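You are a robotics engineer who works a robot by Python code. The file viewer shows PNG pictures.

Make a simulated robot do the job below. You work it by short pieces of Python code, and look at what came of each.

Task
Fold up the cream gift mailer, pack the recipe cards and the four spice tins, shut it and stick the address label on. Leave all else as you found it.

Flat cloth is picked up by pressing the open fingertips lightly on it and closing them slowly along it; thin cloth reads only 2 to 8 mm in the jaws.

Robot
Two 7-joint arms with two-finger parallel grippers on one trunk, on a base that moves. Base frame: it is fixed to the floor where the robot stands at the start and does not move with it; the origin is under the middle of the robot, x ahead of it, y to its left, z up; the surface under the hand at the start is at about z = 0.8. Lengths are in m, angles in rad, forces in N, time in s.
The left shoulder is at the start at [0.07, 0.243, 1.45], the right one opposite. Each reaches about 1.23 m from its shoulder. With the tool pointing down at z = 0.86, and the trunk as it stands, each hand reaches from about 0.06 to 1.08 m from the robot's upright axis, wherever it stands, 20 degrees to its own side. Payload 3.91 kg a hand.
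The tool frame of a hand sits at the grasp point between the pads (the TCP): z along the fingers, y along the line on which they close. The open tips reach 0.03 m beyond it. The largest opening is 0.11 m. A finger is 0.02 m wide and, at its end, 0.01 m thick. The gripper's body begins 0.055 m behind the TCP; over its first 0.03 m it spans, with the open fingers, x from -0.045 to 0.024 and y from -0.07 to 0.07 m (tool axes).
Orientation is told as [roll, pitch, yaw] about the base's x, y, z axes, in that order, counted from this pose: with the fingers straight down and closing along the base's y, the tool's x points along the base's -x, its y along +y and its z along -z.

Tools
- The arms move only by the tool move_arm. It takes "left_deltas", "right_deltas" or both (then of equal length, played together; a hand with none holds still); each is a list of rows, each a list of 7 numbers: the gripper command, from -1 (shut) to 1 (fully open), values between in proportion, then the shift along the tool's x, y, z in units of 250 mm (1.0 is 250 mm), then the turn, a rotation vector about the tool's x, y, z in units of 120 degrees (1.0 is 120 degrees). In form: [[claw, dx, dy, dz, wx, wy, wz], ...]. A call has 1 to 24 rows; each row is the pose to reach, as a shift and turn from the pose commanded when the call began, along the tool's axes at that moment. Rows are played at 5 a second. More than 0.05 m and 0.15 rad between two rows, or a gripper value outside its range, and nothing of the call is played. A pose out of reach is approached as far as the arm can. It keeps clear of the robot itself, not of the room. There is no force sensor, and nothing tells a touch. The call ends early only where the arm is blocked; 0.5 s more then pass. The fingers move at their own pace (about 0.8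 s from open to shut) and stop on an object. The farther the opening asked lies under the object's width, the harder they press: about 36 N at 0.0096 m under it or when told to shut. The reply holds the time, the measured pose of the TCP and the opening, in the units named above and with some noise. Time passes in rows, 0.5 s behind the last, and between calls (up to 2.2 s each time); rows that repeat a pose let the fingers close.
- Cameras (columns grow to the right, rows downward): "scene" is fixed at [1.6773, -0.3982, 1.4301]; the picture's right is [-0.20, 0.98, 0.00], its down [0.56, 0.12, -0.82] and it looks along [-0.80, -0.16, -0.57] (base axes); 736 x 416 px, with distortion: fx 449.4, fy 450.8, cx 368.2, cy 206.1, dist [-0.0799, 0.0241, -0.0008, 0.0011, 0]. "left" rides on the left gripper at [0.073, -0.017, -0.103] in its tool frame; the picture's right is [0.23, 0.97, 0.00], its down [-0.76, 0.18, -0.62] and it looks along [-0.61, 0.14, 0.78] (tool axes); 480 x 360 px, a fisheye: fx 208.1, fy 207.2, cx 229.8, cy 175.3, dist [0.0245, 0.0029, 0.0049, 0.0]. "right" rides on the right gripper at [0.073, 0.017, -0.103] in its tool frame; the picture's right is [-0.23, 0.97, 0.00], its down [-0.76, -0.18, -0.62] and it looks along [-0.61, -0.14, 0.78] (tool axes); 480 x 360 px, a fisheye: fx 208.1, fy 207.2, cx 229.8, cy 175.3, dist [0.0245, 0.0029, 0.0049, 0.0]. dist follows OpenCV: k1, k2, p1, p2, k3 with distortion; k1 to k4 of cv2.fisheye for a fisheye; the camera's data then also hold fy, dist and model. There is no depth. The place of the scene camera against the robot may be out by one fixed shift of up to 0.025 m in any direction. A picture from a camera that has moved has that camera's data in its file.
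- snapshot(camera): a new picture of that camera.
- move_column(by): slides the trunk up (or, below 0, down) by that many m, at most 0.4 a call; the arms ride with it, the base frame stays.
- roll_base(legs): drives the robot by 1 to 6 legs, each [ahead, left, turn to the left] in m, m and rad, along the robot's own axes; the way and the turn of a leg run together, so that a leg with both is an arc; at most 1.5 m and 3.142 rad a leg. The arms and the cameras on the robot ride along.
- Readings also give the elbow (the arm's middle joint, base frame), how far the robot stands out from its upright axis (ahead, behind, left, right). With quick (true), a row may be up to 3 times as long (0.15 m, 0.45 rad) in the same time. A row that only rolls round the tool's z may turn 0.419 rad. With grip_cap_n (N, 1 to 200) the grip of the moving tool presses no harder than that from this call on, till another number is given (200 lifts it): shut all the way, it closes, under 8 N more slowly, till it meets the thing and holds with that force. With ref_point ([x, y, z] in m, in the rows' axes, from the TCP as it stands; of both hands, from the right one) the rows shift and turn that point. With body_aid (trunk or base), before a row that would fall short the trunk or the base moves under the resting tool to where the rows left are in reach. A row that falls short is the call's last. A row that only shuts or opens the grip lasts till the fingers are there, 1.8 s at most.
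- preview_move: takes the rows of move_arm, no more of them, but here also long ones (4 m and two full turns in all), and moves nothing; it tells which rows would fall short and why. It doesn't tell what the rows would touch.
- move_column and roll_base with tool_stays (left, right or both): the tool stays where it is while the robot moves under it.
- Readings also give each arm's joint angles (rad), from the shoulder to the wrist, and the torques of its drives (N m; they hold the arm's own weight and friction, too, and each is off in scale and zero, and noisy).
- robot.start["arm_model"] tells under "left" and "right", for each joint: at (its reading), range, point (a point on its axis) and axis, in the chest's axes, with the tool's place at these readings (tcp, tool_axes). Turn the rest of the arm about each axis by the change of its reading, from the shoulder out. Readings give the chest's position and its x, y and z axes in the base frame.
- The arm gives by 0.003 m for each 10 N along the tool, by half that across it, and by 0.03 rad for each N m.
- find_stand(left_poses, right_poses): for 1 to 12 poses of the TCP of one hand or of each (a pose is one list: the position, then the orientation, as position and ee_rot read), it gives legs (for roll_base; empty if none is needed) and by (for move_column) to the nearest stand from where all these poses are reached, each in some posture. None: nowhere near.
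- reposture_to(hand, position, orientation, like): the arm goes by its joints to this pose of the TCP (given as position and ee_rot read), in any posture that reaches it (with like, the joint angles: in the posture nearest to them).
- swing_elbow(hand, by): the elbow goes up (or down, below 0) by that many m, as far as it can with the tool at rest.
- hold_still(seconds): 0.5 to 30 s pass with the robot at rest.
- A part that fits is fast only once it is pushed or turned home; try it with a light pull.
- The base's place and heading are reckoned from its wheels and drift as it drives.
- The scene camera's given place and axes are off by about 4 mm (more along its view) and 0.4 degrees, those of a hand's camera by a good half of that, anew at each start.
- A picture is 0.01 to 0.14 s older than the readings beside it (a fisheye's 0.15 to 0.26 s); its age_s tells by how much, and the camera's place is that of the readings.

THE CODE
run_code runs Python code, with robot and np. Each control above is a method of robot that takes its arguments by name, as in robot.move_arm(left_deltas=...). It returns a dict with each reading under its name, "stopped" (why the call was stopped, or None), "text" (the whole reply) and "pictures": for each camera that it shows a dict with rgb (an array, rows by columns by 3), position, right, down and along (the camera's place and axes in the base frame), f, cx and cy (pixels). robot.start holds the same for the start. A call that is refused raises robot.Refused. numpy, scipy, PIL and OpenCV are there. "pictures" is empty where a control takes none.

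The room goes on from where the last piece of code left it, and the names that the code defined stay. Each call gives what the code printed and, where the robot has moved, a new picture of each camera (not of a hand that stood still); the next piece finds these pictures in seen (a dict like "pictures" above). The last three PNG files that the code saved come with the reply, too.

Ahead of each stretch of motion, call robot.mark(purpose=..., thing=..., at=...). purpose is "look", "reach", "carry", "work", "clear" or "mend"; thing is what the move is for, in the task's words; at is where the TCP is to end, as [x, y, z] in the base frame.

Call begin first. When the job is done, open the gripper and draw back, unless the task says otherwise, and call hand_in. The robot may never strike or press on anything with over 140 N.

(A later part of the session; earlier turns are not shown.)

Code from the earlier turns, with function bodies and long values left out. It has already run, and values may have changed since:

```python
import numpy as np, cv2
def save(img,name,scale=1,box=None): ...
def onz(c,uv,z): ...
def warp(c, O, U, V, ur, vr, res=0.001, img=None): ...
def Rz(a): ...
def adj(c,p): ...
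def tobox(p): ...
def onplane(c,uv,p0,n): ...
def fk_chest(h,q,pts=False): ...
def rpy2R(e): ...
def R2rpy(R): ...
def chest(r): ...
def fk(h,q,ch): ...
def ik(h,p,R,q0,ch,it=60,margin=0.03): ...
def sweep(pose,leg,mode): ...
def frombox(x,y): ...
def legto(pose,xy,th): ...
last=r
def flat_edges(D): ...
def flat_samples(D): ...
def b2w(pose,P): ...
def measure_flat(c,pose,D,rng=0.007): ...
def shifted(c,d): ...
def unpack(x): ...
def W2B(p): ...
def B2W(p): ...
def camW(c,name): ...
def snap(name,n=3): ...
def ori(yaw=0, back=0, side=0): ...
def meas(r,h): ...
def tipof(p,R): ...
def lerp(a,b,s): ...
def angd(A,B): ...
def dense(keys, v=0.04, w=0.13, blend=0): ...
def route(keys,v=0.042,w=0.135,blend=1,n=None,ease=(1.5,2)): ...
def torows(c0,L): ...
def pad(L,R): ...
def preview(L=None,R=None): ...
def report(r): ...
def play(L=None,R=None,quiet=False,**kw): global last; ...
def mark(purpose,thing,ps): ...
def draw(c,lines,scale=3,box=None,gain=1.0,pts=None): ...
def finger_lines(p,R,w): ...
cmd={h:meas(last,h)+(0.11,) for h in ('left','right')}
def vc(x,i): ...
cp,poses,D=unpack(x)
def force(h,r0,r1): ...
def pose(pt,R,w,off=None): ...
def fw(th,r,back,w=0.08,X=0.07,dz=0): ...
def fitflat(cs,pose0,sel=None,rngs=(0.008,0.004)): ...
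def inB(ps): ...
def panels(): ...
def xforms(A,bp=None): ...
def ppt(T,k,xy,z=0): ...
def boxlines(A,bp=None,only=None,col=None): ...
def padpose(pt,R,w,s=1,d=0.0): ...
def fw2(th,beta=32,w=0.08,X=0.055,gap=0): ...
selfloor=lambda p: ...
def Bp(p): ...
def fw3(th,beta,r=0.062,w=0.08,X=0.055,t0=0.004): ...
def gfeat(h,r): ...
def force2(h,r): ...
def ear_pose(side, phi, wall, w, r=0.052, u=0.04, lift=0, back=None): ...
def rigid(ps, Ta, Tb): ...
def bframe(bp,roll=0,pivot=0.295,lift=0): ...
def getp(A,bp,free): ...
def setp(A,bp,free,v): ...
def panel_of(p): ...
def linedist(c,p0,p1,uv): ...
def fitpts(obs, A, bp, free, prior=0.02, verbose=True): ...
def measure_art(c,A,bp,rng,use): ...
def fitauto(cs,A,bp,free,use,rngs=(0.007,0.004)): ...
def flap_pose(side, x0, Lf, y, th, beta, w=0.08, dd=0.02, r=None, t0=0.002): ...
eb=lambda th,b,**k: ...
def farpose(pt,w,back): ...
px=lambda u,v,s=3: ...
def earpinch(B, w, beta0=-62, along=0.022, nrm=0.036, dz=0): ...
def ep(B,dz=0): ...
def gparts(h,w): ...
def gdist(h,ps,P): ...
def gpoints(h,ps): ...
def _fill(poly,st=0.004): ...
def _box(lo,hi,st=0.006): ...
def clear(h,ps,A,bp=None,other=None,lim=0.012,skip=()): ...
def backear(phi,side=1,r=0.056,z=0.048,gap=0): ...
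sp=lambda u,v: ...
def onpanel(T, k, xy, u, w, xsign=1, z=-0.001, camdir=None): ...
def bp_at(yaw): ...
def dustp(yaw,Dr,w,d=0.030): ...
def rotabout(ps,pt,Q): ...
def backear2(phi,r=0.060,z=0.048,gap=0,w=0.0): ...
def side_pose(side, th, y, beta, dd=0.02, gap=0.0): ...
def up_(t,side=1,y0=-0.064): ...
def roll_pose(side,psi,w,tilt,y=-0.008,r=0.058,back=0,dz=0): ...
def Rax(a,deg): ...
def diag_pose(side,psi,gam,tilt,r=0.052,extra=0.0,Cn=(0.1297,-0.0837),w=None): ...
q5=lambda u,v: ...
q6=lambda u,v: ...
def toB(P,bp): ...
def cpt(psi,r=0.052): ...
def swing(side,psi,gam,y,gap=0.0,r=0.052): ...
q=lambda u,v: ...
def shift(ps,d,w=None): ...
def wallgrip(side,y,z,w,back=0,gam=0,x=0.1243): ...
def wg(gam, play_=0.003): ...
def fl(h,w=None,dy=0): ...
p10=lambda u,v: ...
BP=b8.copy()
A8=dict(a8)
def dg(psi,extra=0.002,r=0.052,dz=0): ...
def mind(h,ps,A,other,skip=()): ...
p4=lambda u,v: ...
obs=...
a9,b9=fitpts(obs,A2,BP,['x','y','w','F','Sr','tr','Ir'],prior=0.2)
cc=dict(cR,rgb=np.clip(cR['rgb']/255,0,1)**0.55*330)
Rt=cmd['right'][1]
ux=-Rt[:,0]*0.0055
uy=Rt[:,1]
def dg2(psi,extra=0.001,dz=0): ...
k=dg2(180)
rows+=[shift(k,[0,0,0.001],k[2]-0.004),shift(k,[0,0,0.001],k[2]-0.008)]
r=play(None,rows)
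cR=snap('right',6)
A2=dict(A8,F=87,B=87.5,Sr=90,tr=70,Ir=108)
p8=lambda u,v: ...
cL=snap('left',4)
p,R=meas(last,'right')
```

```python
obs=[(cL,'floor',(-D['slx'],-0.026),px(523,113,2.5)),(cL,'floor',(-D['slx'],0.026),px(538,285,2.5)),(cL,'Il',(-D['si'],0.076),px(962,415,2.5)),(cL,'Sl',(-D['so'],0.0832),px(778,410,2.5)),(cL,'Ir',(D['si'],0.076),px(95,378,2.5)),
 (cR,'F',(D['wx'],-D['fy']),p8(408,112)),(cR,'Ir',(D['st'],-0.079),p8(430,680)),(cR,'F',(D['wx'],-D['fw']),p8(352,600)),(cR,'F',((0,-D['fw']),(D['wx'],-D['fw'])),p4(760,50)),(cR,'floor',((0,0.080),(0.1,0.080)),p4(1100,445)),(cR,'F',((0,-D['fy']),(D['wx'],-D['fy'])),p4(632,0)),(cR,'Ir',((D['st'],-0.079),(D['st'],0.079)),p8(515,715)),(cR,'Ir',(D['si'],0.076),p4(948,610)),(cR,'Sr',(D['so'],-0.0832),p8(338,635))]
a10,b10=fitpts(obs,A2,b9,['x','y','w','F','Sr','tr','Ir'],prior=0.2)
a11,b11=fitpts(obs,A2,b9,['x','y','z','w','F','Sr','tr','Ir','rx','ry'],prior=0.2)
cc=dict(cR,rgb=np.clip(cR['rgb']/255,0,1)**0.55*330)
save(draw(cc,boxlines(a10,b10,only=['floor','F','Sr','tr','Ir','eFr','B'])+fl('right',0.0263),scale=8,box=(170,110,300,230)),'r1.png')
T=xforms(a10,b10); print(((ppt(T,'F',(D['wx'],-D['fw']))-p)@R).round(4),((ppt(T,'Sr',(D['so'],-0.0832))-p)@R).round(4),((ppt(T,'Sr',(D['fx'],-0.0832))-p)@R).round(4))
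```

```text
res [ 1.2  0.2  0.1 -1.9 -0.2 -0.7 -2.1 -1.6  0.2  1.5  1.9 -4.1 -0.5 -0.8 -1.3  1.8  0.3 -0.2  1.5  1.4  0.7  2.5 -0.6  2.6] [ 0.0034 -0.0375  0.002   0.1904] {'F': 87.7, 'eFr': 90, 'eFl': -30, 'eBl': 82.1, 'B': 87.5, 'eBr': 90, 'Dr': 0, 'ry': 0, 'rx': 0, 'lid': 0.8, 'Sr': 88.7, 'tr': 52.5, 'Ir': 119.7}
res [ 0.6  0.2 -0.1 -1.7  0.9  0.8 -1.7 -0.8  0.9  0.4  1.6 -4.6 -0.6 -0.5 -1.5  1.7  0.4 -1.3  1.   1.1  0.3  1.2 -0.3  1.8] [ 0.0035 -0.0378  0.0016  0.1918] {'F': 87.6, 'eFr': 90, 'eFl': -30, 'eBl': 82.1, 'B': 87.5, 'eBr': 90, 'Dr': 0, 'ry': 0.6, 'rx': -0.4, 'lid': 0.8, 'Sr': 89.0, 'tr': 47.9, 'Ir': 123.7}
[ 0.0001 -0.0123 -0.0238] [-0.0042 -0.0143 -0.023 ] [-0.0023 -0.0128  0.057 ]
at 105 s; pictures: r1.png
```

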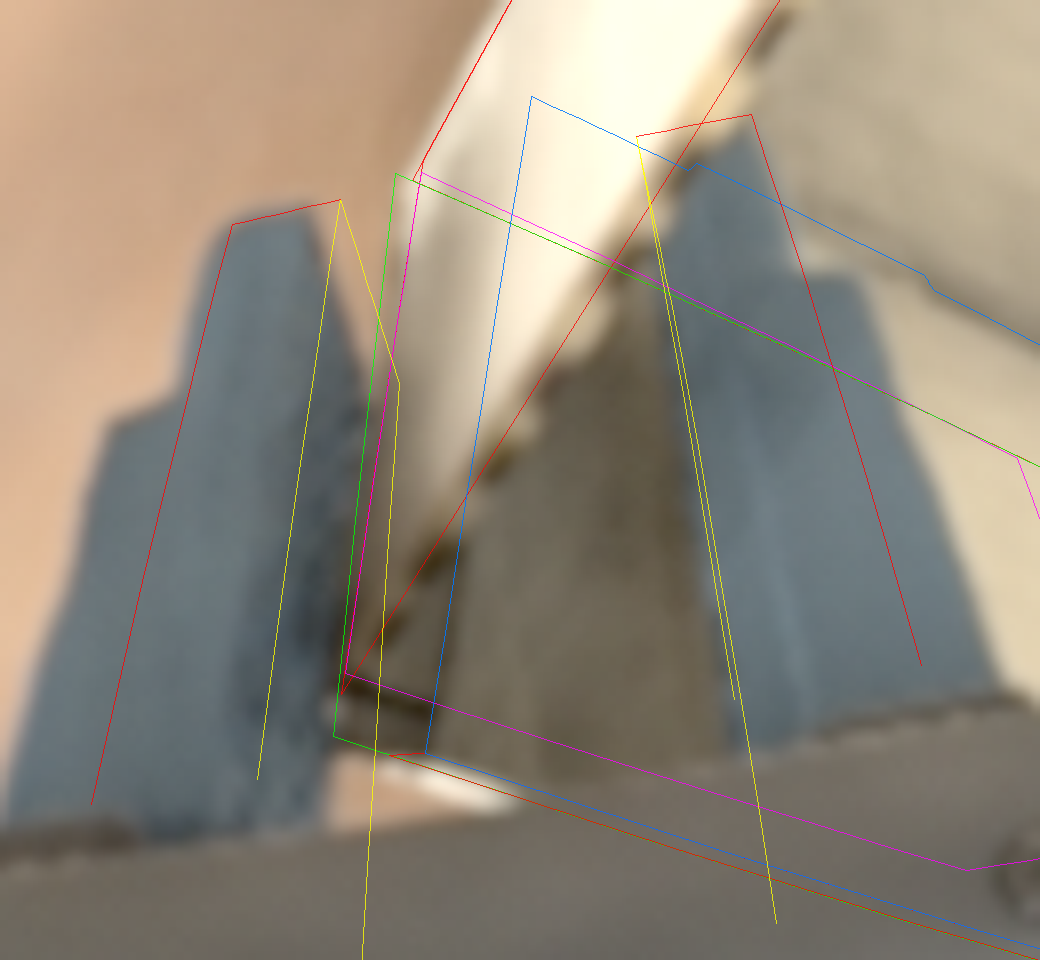

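```python
BP=b10.copy(); A10=dict(a10)
k=cmd['right']; uy=k[1][:,1]
rows=[shift(k,-uy*0.0015+[0,0,-0.001],0.018),shift(k,-uy*0.002+[0,0,-0.002],0.010),shift(k,-uy*0.002+[0,0,-0.002],0.004)]
mark('work','right inner wall of the mailer',rows[-1])
r=play(None,rows)
print(force2('right',r),force2('left',r))
cR=snap('right',6); cL=snap('left',3); print(cR['age_s'],cL['age_s'])
A2=dict(A10,Sr=90,tr=60,Ir=119)
cc=dict(cR,rgb=np.clip(cR['rgb']/255,0,1)**0.55*330)
save(draw(cc,boxlines(A2,BP,only=['floor','F','Sr','tr','Ir','eFr','B'])+fl('right'),scale=6,box=(170,90,380,230)),'r1.png')
save(cL['rgb']*1.5,'l2.png',8,(0,80,90,240))
```

```text
left tip [-0.1366 -0.0224  0.0189] err mm [-1.3 -1.7  0.3] rot [ 0.5 -2.   0.5] w 0.0028 elb [-0.58 -0.27  0.38] 
   q [0.768, 0.869, -1.599, 2.096, 0.356, -1.237, 1.401] tq [35.55, 5.86, 15.48, 19.88, 0.64, -0.95, -1.08]
right tip [ 0.1343 -0.0917  0.0317] err mm [ 0.3 -0.2  3.4] rot [ 0.4  0.  -0. ] w 0.0157 elb [ 0.62 -0.15  0.37] 
   q [0.869, 0.728, -1.667, 2.103, 0.806, -1.382, 2.213] tq [31.59, 8.4, 11.57, 7.3, -0.71, 0.68, -0.09]
t 106.1 stopped None chest [ 0.061 -0.561  0.65 ] {"right joints allow a turn about the tool's z of": [1.92, -5.76]}
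[ 3.  -4.1  9.5] [-1.6  1.7  2.2]
0.249 0.203
at 106 s; pictures: scene, right, r1.png, l2.png
```

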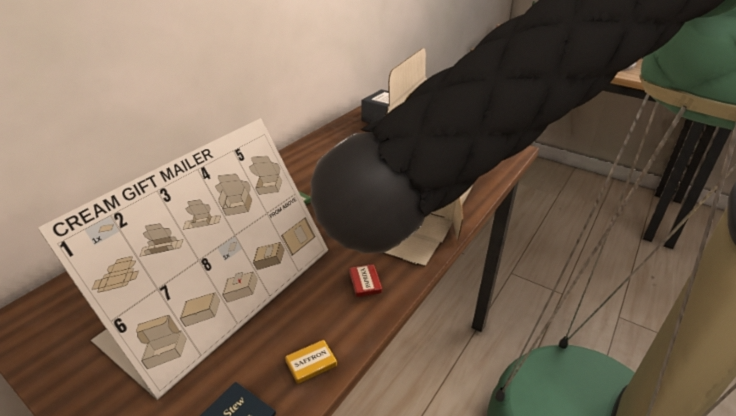

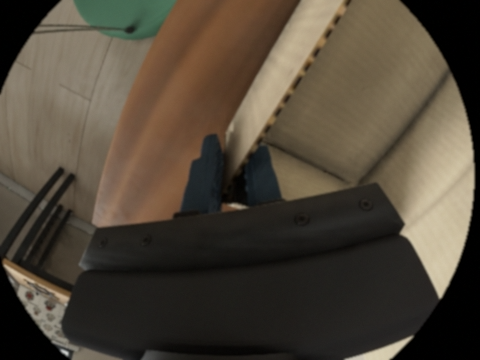

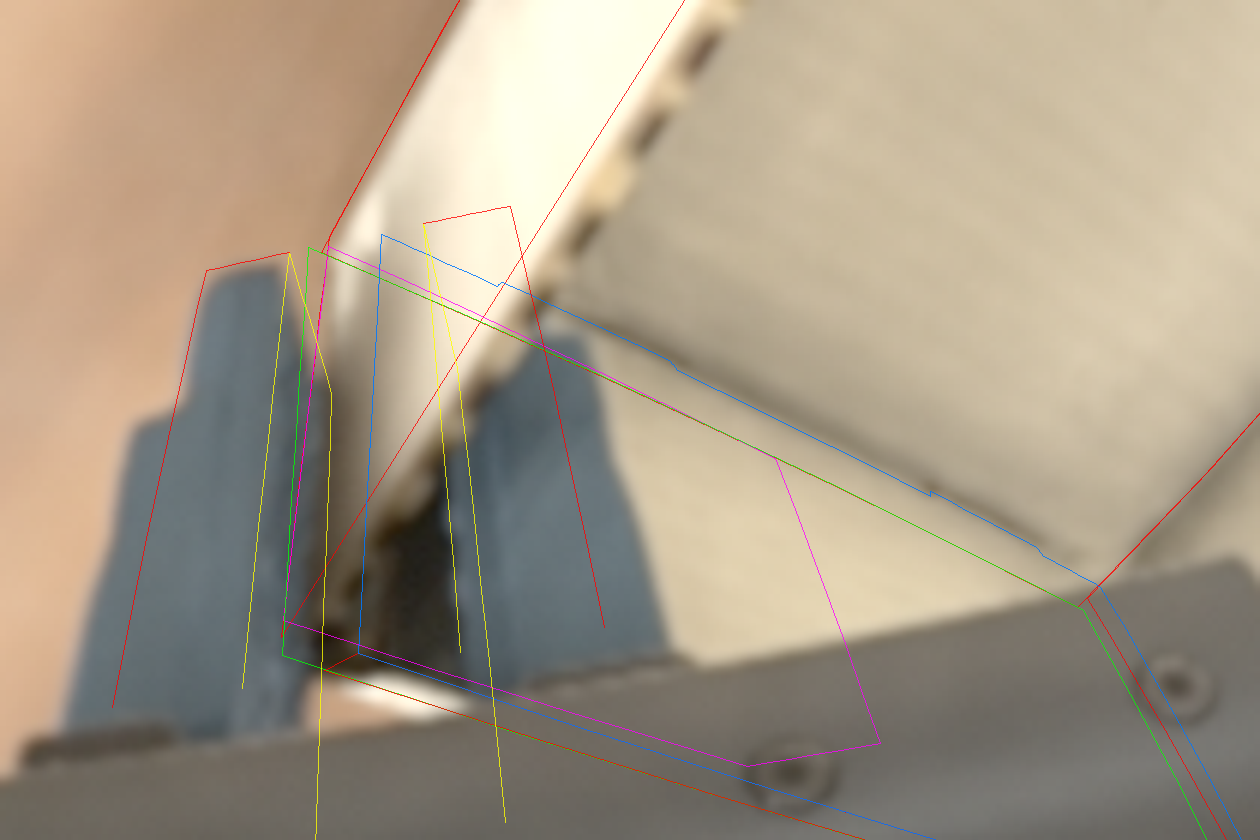

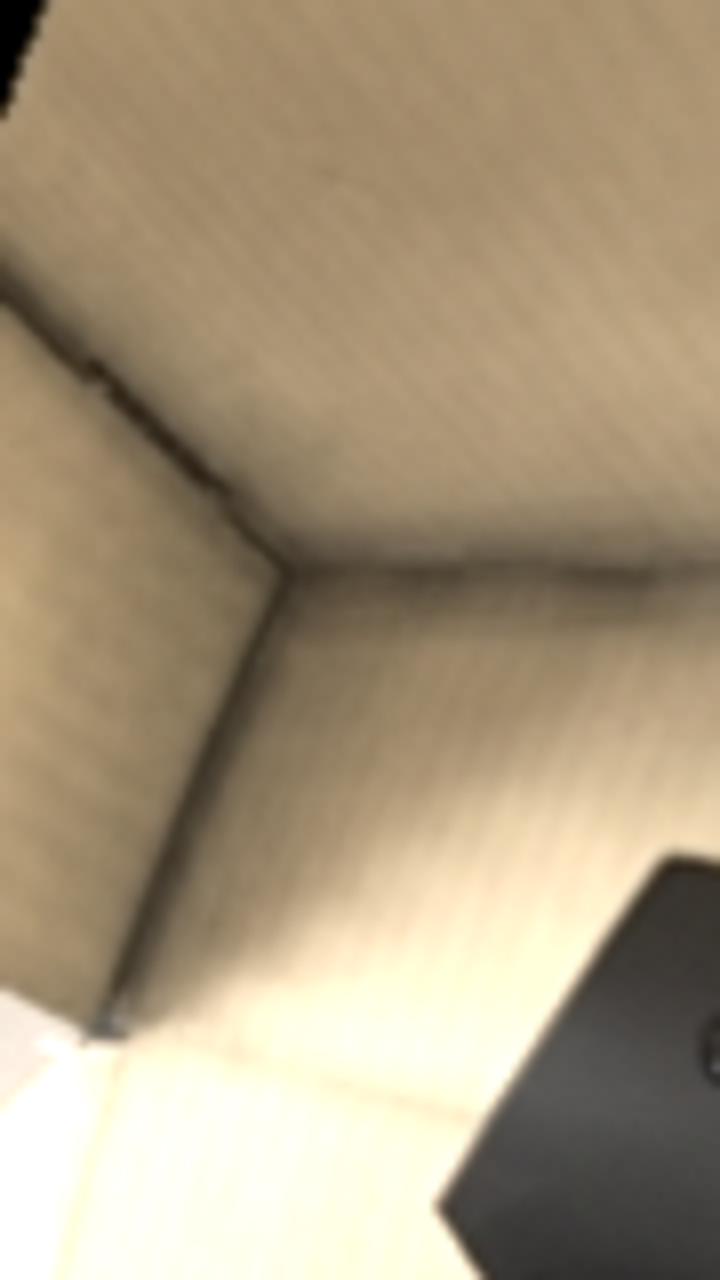

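```python
Ap=dict(A10,F=90,B=87,Sr=90,tr=58,Ir=122,eBl=90)
def presspose(z,x=0.1235,y=0.02,side=-65,w=0.0): return inB(pose([x,y,z],ori(0,0,side),w,(0,0.0097,0.026)))
k0=cmd['left']
k1=shift(k0,[0,0,0],0.016)
k2=inB(pose([-0.127,0.022,0.098],Rz(np.radians(-12))@ori(0,16,-8),0.016))
k3=inB(pose([-0.02,0.018,0.115],ori(0,3,-42),0.0))
k4=presspose(0.103,x=0.105); k5=presspose(0.096)
L=[k1]+route([k1,k2,k3,k4,k5],v=0.042,w=0.135,blend=1)
pm,Rm=meas(last,'right'); Rg=(pm,Rm,0.0157)
print(len(L))
for k in L: print(toB(tipof(k[0],k[1]),BP).round(3),round(k[2],3),clear('left',k,Ap,BP,Rg))
preview(L,None)
```

```text
13
[[-0.134  0.043  0.016]] 0.016 ['floor/tip- 12', 'eBl/fin- -3']
[[-0.133  0.039  0.03 ]] 0.016 ['eBl/fin- -3']
[[-0.13   0.03   0.066]] 0.016 ['eBl/tip- 2']
[[-0.119  0.022  0.095]] 0.015 []
[[-0.097  0.021  0.1  ]] 0.012 []
[[-0.074  0.02   0.103]] 0.008 []
[[-0.052  0.019  0.107]] 0.005 []
[[-0.03   0.018  0.111]] 0.002 []
[[0.004 0.018 0.112]] 0.0 []
[[0.046 0.019 0.111]] 0.0 []
[[0.089 0.02  0.109]] 0.0 ['other/tip- 27']
[[0.12  0.02  0.105]] 0.0 ['tr/tip+ 12', 'Ir/tip+ 12', 'other/fin- 25']
[[0.129 0.02  0.102]] 0.0 ['Sr/tip+ 12', 'tr/tip+ 8', 'Ir/tip+ 8', 'other/cam 21']
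every row is in reach
at 106 s; pictures: scene
```

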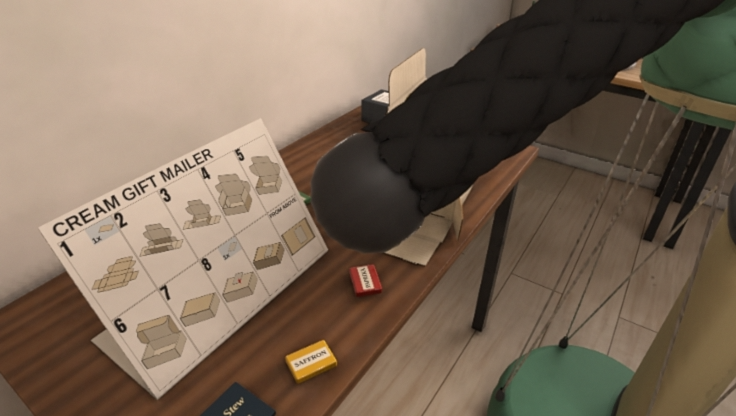

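```python
k1=shift(k0,[0,0,0],0.028)
k2=inB(pose([-0.124,0.022,0.100],Rz(np.radians(-12))@ori(0,16,-8),0.028))
L=[k1]+route([k1,k2,k3,k4,k5],v=0.042,w=0.135,blend=1)
mark('reach','top of the right double wall of the mailer',L[-1])
r=play(L,None)
print(force2('right',r),force2('left',r))
cR=snap('right',4); cL=snap('left',5); cS=snap('scene',2)
save(draw(cL,boxlines(Ap,BP)+fl('left'),scale=3,gain=1.2),'l1.png')
save(draw(cR,boxlines(Ap,BP),scale=2.5,gain=1.2),'r1.png')
save(draw(cS,boxlines(Ap,BP),scale=4,box=(330,30,560,290),gain=1.1),'s1.png')
```

```text
left tip [0.1256 0.0071 0.101 ] err mm [-1.   0.4 -2.8] rot [-0.1  0.5  0.2] w 0.0 elb [-0.51 -0.23  0.32] 
   q [0.735, 0.693, -1.487, 1.909, 1.316, -0.278, 1.007] tq [42.65, 3.81, 20.11, 20.73, 0.48, -0.06, -0.16]
right tip [ 0.1338 -0.0892  0.0308] err mm [-0.3  2.2  2.5] rot [ 0.6 -0.3  0.1] w 0.0152 elb [ 0.62 -0.15  0.37] 
   q [0.871, 0.724, -1.669, 2.105, 0.803, -1.391, 2.217] tq [29.81, 9.92, 9.16, 10.09, 0.19, 0.29, 0.11]
t 109.5 stopped None chest [ 0.063 -0.558  0.65 ] {"left joints allow a turn about the tool's z of": [6.283, -2.618]}
[0.2 1.1 6.1] [ 1.1  0.4 -1.3]
at 110 s; pictures: scene, left, l1.png, r1.png, s1.png
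```

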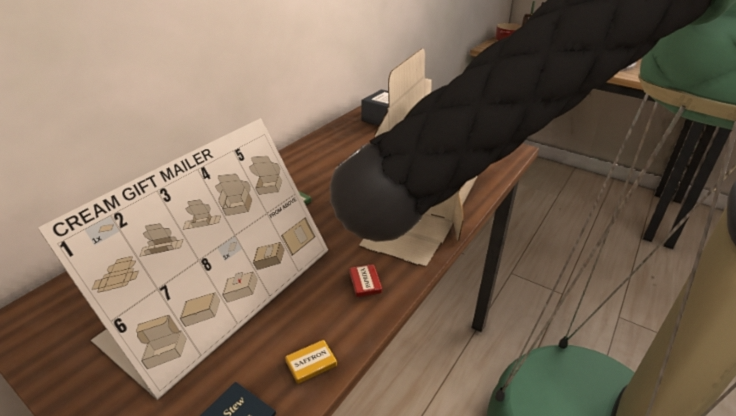

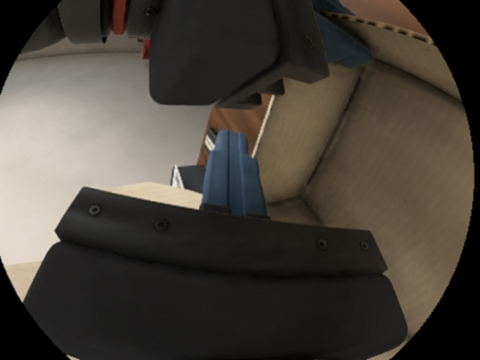

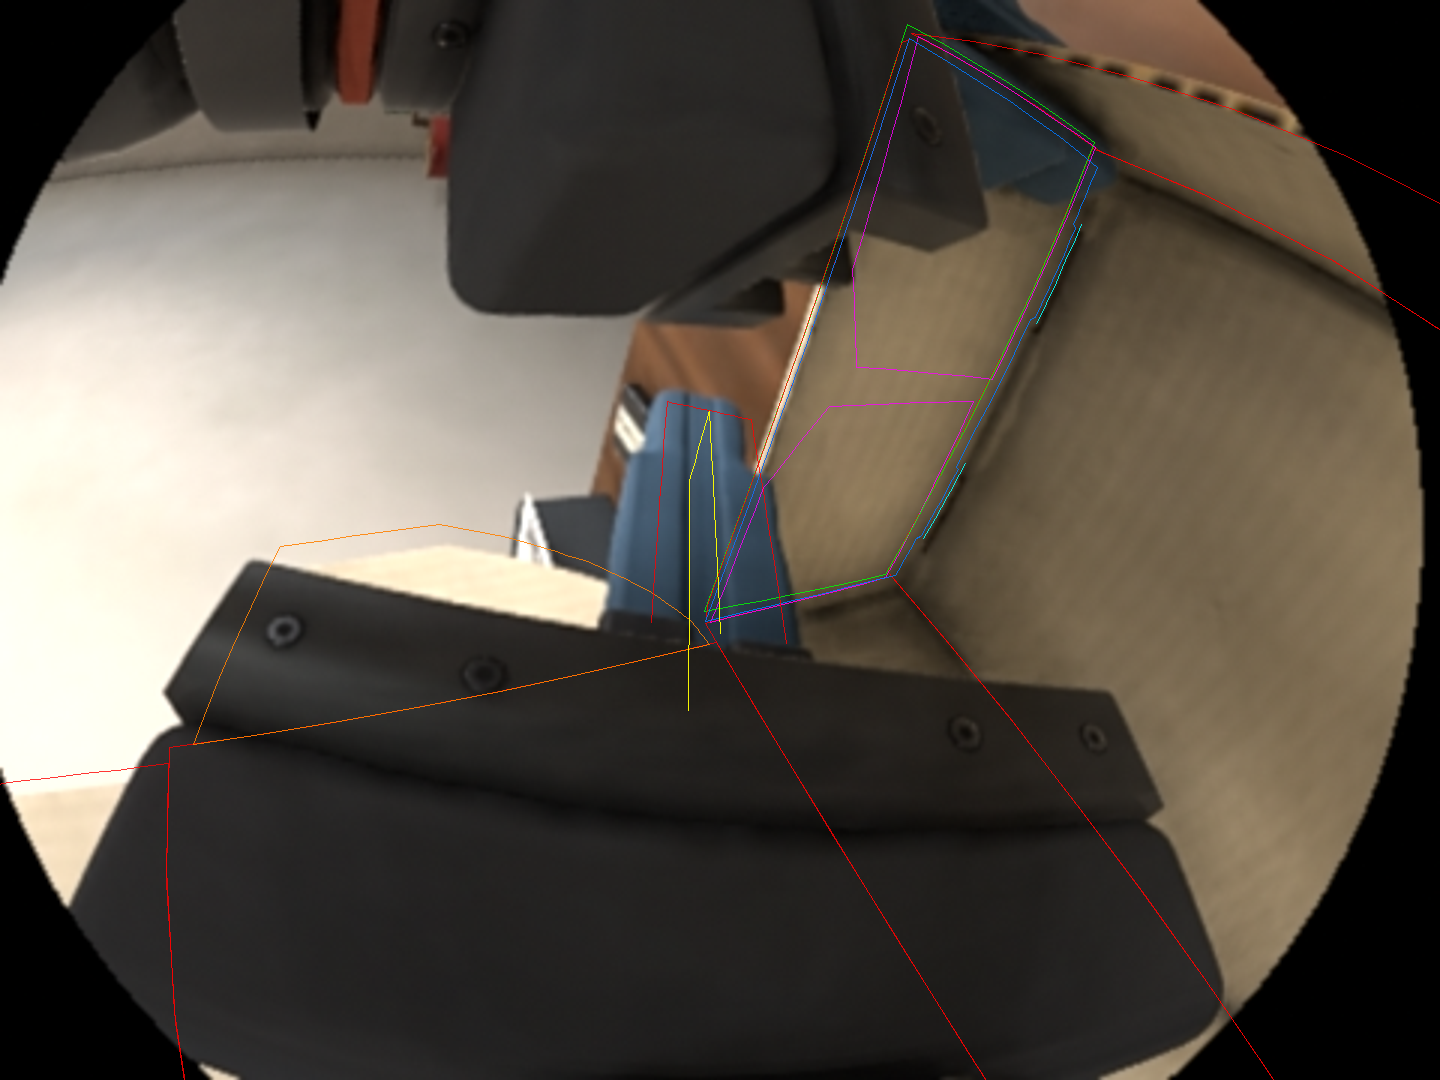

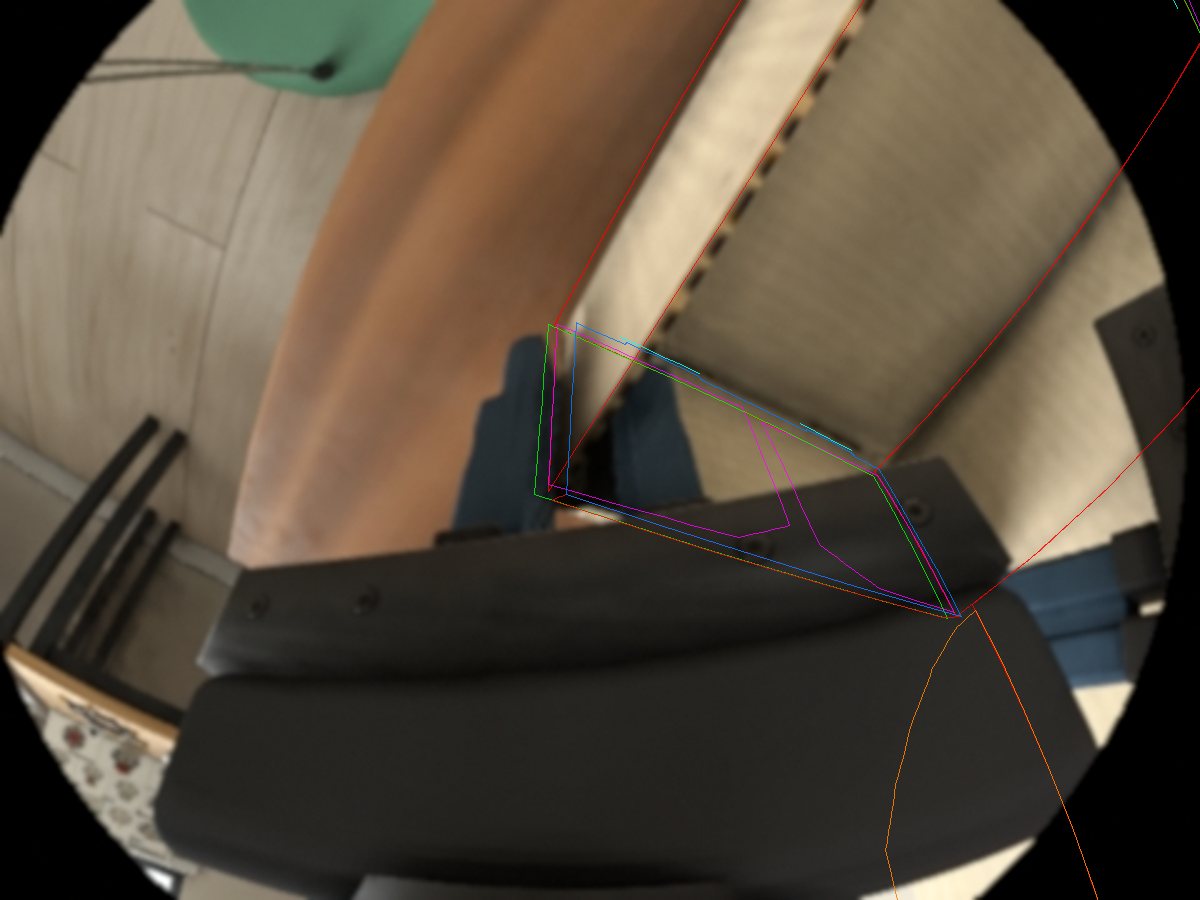

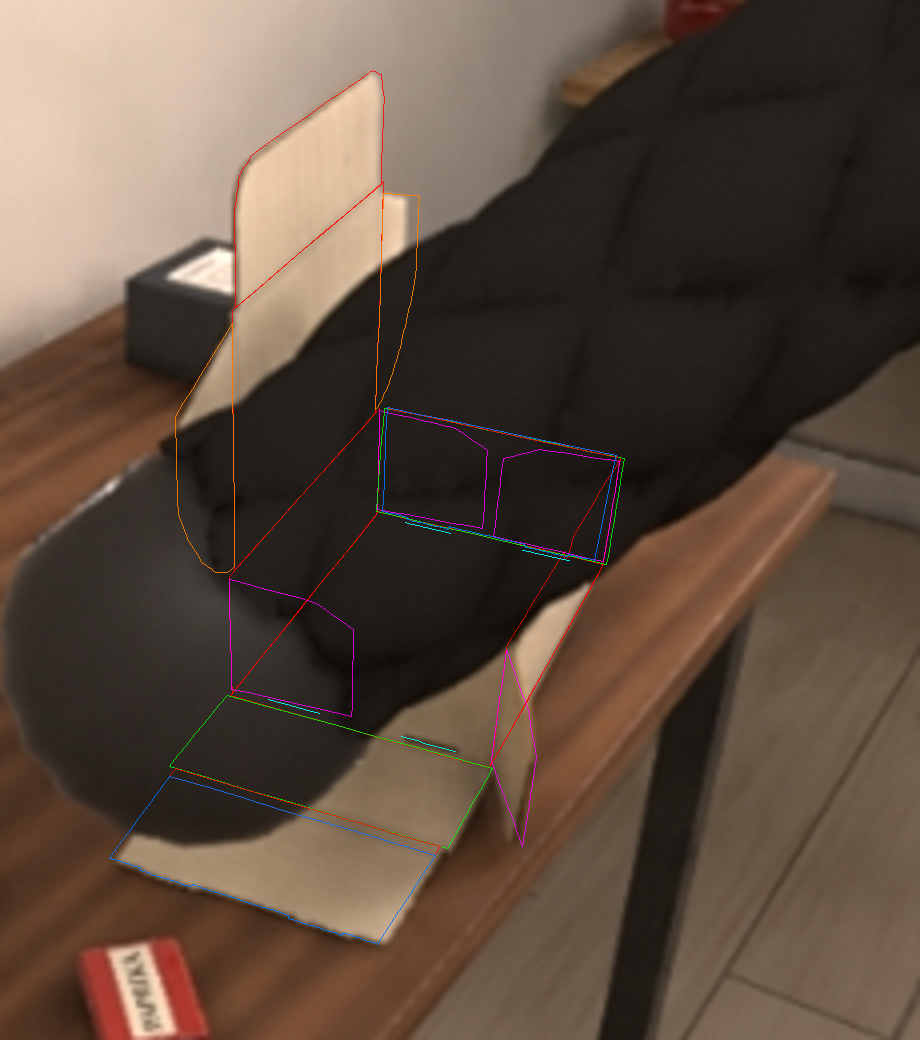

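```python
save(cL['rgb']*1.6,'l2.png',6,(220,30,400,230))
obs=[(cL,'Ir',(D['si'],0.076),px(905,590)),(cL,'floor',(D['slx']-0.001,0.059),px(927,550)),(cL,'floor',(D['slx']-0.001,0.026),px(970,468)),(cL,'floor',(D['slx']-0.001,-0.026),px(1037,333)),
 (cL,'Ir',((D['st'],-0.079),(D['st'],0.079)),px(824,292)),(cL,'Ir',((D['st'],-0.079),(D['st'],0.079)),px(764,472)),(cL,'floor',((0,-0.080),(0.1,-0.080)),px(1125,180)),(cL,'floor',((0,-0.080),(0.1,-0.080)),px(1390,318)),
 (cL,'F',((0,-D['fw']),(0.1,-D['fw'])),px(1110,68)),(cL,'F',((0,-D['fw']),(0.1,-D['fw'])),px(1280,120))]
a12,b12=fitpts(obs,Ap,BP,['x','y','z','w','tr','Ir'],prior=0.3)
T=xforms(a12,b12); pl,Rl=meas(last,'left')
print('ridge in BP frame',toB(ppt(T,'Ir',(D['st'],0.02)),BP),'finger corner',toB(pl+Rl@[0,0.0097,0.026],BP))
```

```text
res [-0.5  0.4  0.3 -0.4 -0.4  1.5  0.2 -1.   0.1  0.  -2.9 -5.   1.   0.4] [ 0.0025 -0.0397  0.0026  0.2187] {'F': 90, 'eFr': 90, 'eFl': -30, 'eBl': 90, 'B': 87, 'eBr': 90, 'Dr': 0, 'ry': 0, 'rx': 0, 'lid': 0.8, 'Sr': 90, 'tr': 57.3, 'Ir': 120.2}
ridge in BP frame [[0.1192 0.0214 0.085 ]] finger corner [[0.1225 0.0206 0.0911]]
at 110 s; pictures: l2.png
```

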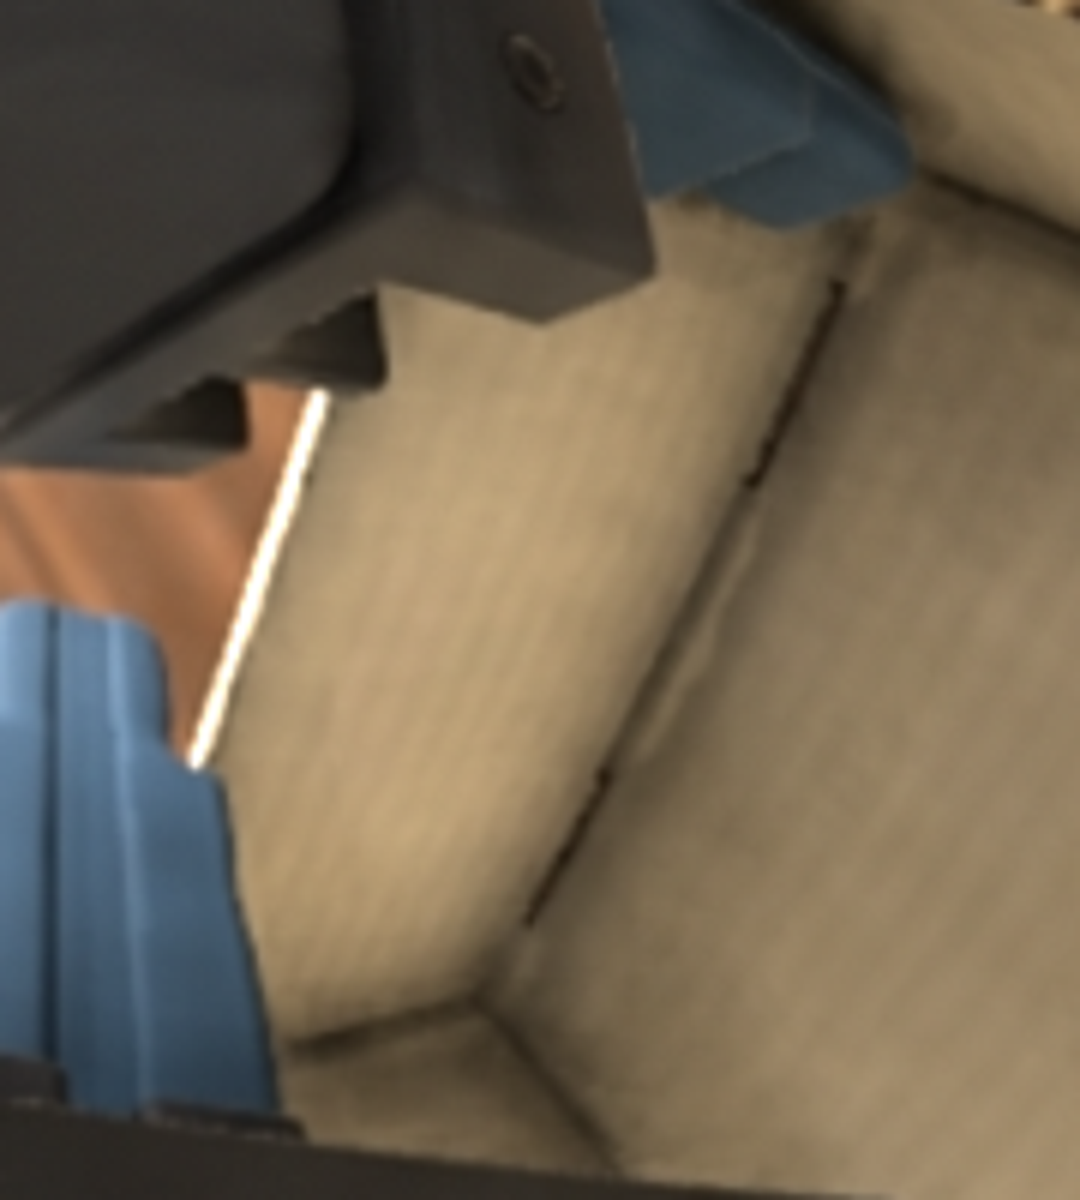

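```python
L=[presspose(z,x=0.123) for z in (0.090,0.086,0.082,0.079,0.077)]
k=cmd['right']
R=[k,shift(k,[0,0,0],0.0125),shift(k,[0,0,0],0.0125),shift(k,[0,0,0],0.0125),shift(k,[0,0,0],0.0125)]
mark('work','top of the right double wall of the mailer',L[-1])
r=play(L,R)
print(force2('right',r),force2('left',r)); print(r['text'][:200],'...',r['text'][-200:])
cL=snap('left',5)
pl,Rl=meas(last,'left'); print('finger corner',toB(pl+Rl@[0,0.0097,0.026],BP))
save(cL['rgb']*1.6,'l2.png',6,(220,30,400,230))
```

```text
left tip [0.1254 0.0074 0.09  ] err mm [-0.9  0.7  4.8] rot [ 0.1 -0.4  0.2] w 0.0 elb [-0.51 -0.23  0.33] 
   q [0.74, 0.686, -1.51, 1.88, 1.424, -0.241, 0.895] tq [31.69, 7.21, 9.57, 6.97, -0.3, -2.23, -0.28]
right tip [ 0.1341 -0.0892  0.0307] err mm [-0.1  2.2  2.4] rot [ 0.5 -0.4 -0. ] w 0.0155 elb [ 0.62 -0.15  0.37] 
   q [0.871, 0.724, -1.669, 2.101, 0.805, -1.391, 2.215] tq [30.81, 8.87, 9.9, 9.46, 0.42, 0.47, -0.07]
t 110.9 stopped None chest [ 0.061 -0.562  0.65 ] {"left joints allow a turn about the tool's z of": [6.283, -2.269], "right joints allow a turn about the tool's z of": [1.92, -5.76]}
[1.3 0.4 6.3] [-5.6 -6.5 25.9]
clock: 110.9
left_position: [0.5583, -0.3925, 0.9043]
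left_ee_rot: [-1.142, -0.001, -1.874]
left_grip_width: 0.0
left_joint angles: [0.74, 0.686, -1.51, 1.88, 1.424, -0.241, 0.895]
left_joint torques: ... ading: [0.8631, 0.0953, -2.02]
stands out: [0.614, 0.27, 0.636, 0.654]
chest position: [0.8611, 0.0849, 1.4526]
chest axes: [[-0.4359, -0.9, -0.0059], [0.9, -0.4359, -0.0002], [-0.0024, -0.0054, 1.0]]
finger corner [[0.1224 0.0209 0.08  ]]
at 111 s; pictures: scene, left, l2.png
```

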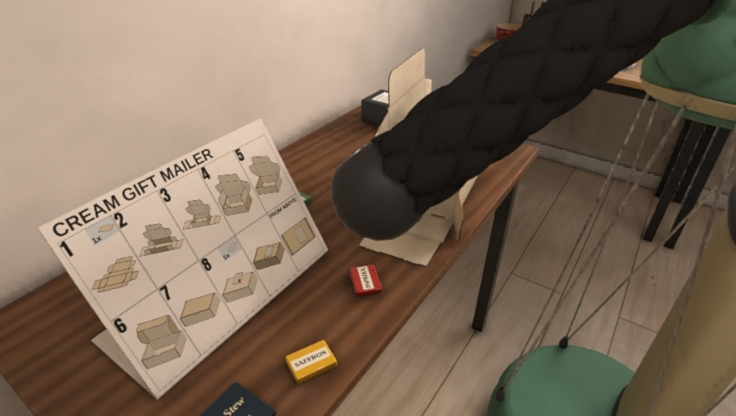

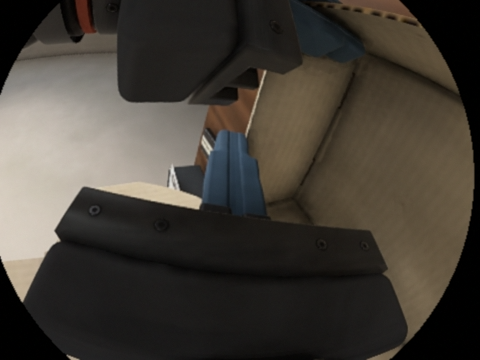

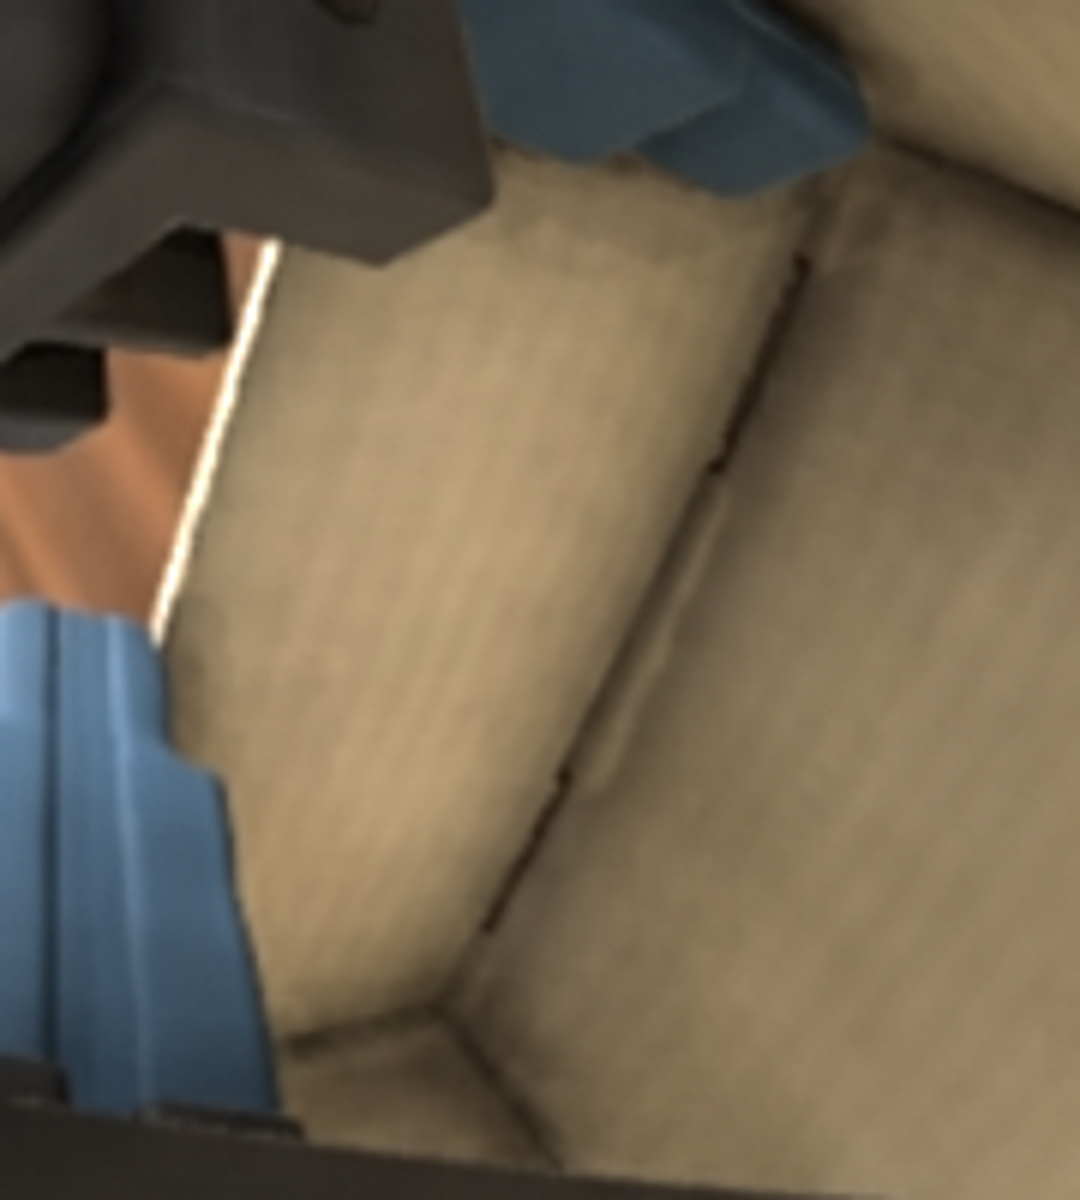

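```python
cL=snap('left',12); cR=snap('right',10)
Rb=Rz(b12[3])
img=warp(cL,np.array(b12[:3])+Rb@[0.1203,0,0],Rb@[0,-1,0],[0,0,-1],(-0.09,0.09),(-0.016,0.016),0.00015)
img2=warp(cR,np.array(b12[:3])+Rb@[0.1203,0,0],Rb@[0,-1,0],[0,0,-1],(-0.09,0.09),(-0.016,0.016),0.00015)
img3=warp(cL,np.array(b12[:3])+Rb@[0.1203,0,0],Rb@[0,-1,0],[0,0,-1],(-0.09,0.09),(-0.105,-0.07),0.00015)
save(np.vstack([img3*1.3,img*2.4,img2*2.4]),'w.png')
save(cL['rgb']*2.5,'l2.png',14,(290,60,370,130))
save(cL['rgb']*1.1,'l3.png',12,(215,60,295,160))
```

```text
at 111 s; pictures: w.png, l2.png, l3.png
```

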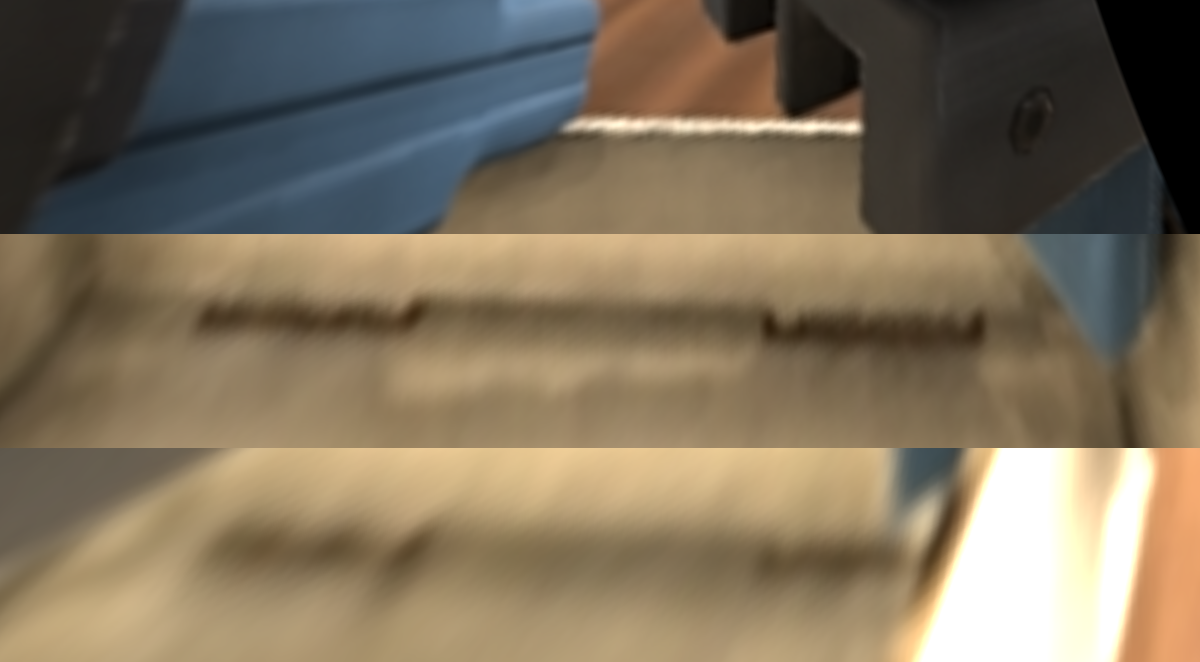

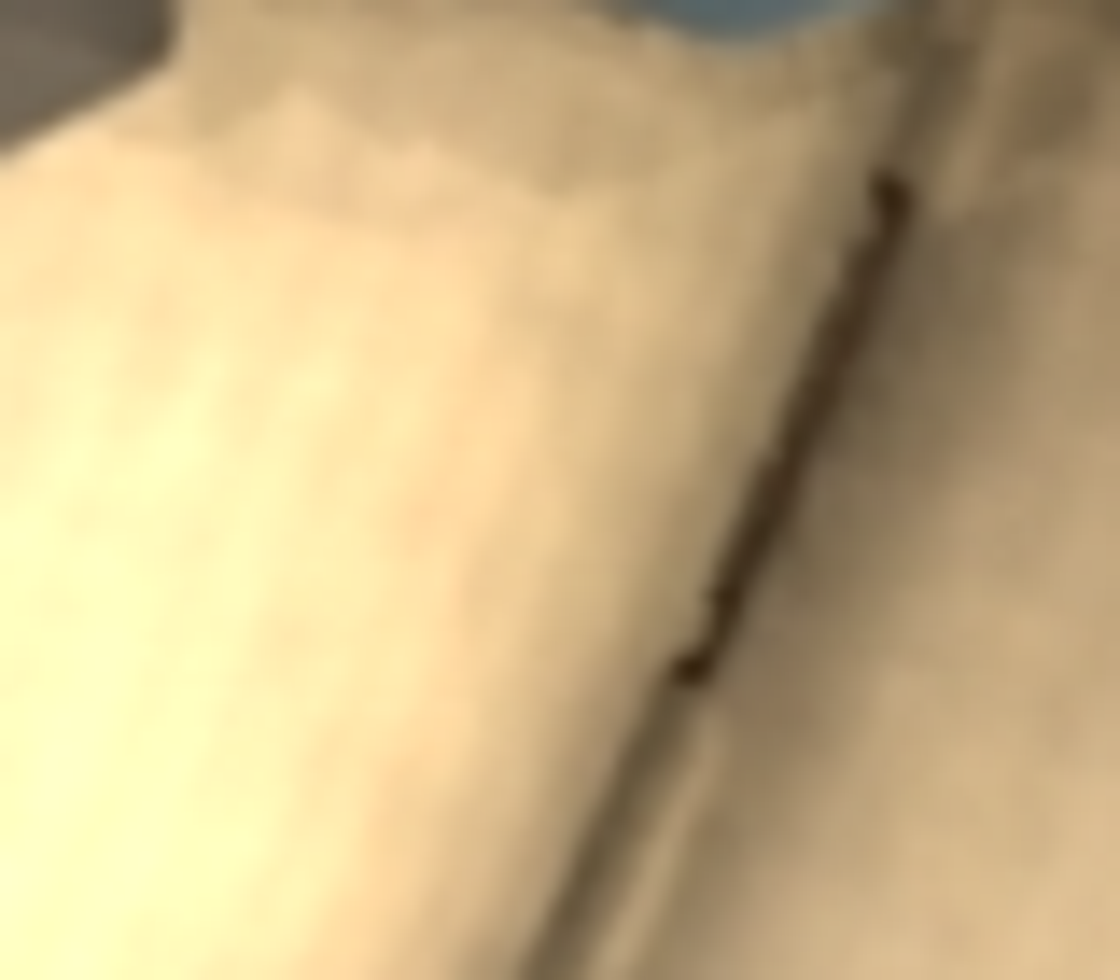

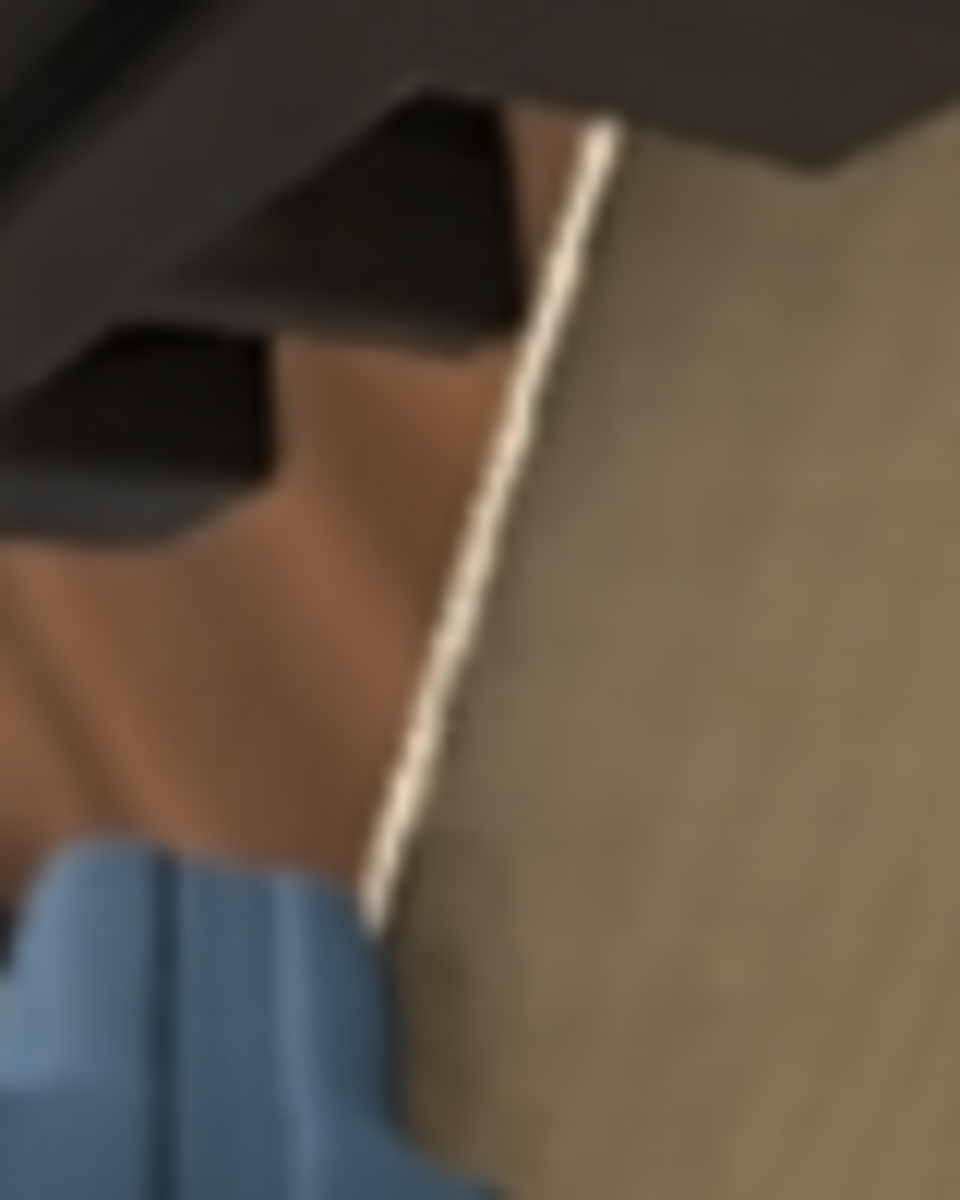

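```python
k=cmd['right']
R=[shift(k,[0,0,0.001],0.016),shift(k,[0,0,0.002],0.019),shift(k,[0,0,0.002],0.019)]
L=[presspose(z,x=0.123) for z in (0.076,0.075,0.074)]
mark('work','top of the right double wall of the mailer',L[-1])
r=play(L,R)
print(force2('right',r),force2('left',r))
pl,Rl=meas(last,'left'); print('finger corner',toB(pl+Rl@[0,0.0097,0.026],BP))
def tabview(bp,side=1,cams=None,name='w.png',g=2.4):
    Rb=Rz(bp[3]); O=np.array(bp[:3])+Rb@[side*0.1203,0,0]; out=[]
    for c in cams:
        out+=[warp(c,O,Rb@[0,-side,0],[0,0,-1],(-0.09,0.09),(-0.105,-0.07),0.00015)*1.3,warp(c,O,Rb@[0,-side,0],[0,0,-1],(-0.09,0.09),(-0.016,0.016),0.00015)*g]
    save(np.vstack(out),name)
cL=snap('left',10); cR=snap('right',6)
tabview(b12,1,[cL,cR])
save(cL['rgb']*1.6,'l2.png',6,(220,30,400,230))
```

```text
left tip [0.1259 0.0075 0.0898] err mm [-0.5  0.7  7.4] rot [ 0.6 -0.8  0.2] w 0.0 elb [-0.51 -0.23  0.32] 
   q [0.738, 0.686, -1.511, 1.878, 1.442, -0.232, 0.871] tq [26.09, 7.51, 5.53, 5.71, -0.09, -3.02, -0.27]
right tip [ 0.1337 -0.0901  0.0308] err mm [-0.5  1.5  0.5] rot [ 0.2 -0.5  0. ] w 0.0188 elb [ 0.62 -0.15  0.37] 
   q [0.871, 0.723, -1.667, 2.1, 0.813, -1.393, 2.213] tq [34.71, 10.1, 12.48, 11.28, -0.01, 0.23, -0.01]
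t 112.0 stopped None chest [ 0.062 -0.561  0.65 ] {"left joints allow a turn about the tool's z of": [6.283, -2.269], "right joints allow a turn about the tool's z of": [1.92, -5.76]}
[-0.5 -0.9 -1.4] [-6.8 -3.8 31.6]
finger corner [[0.123  0.021  0.0797]]
at 112 s; pictures: scene, right, w.png, l2.png
```

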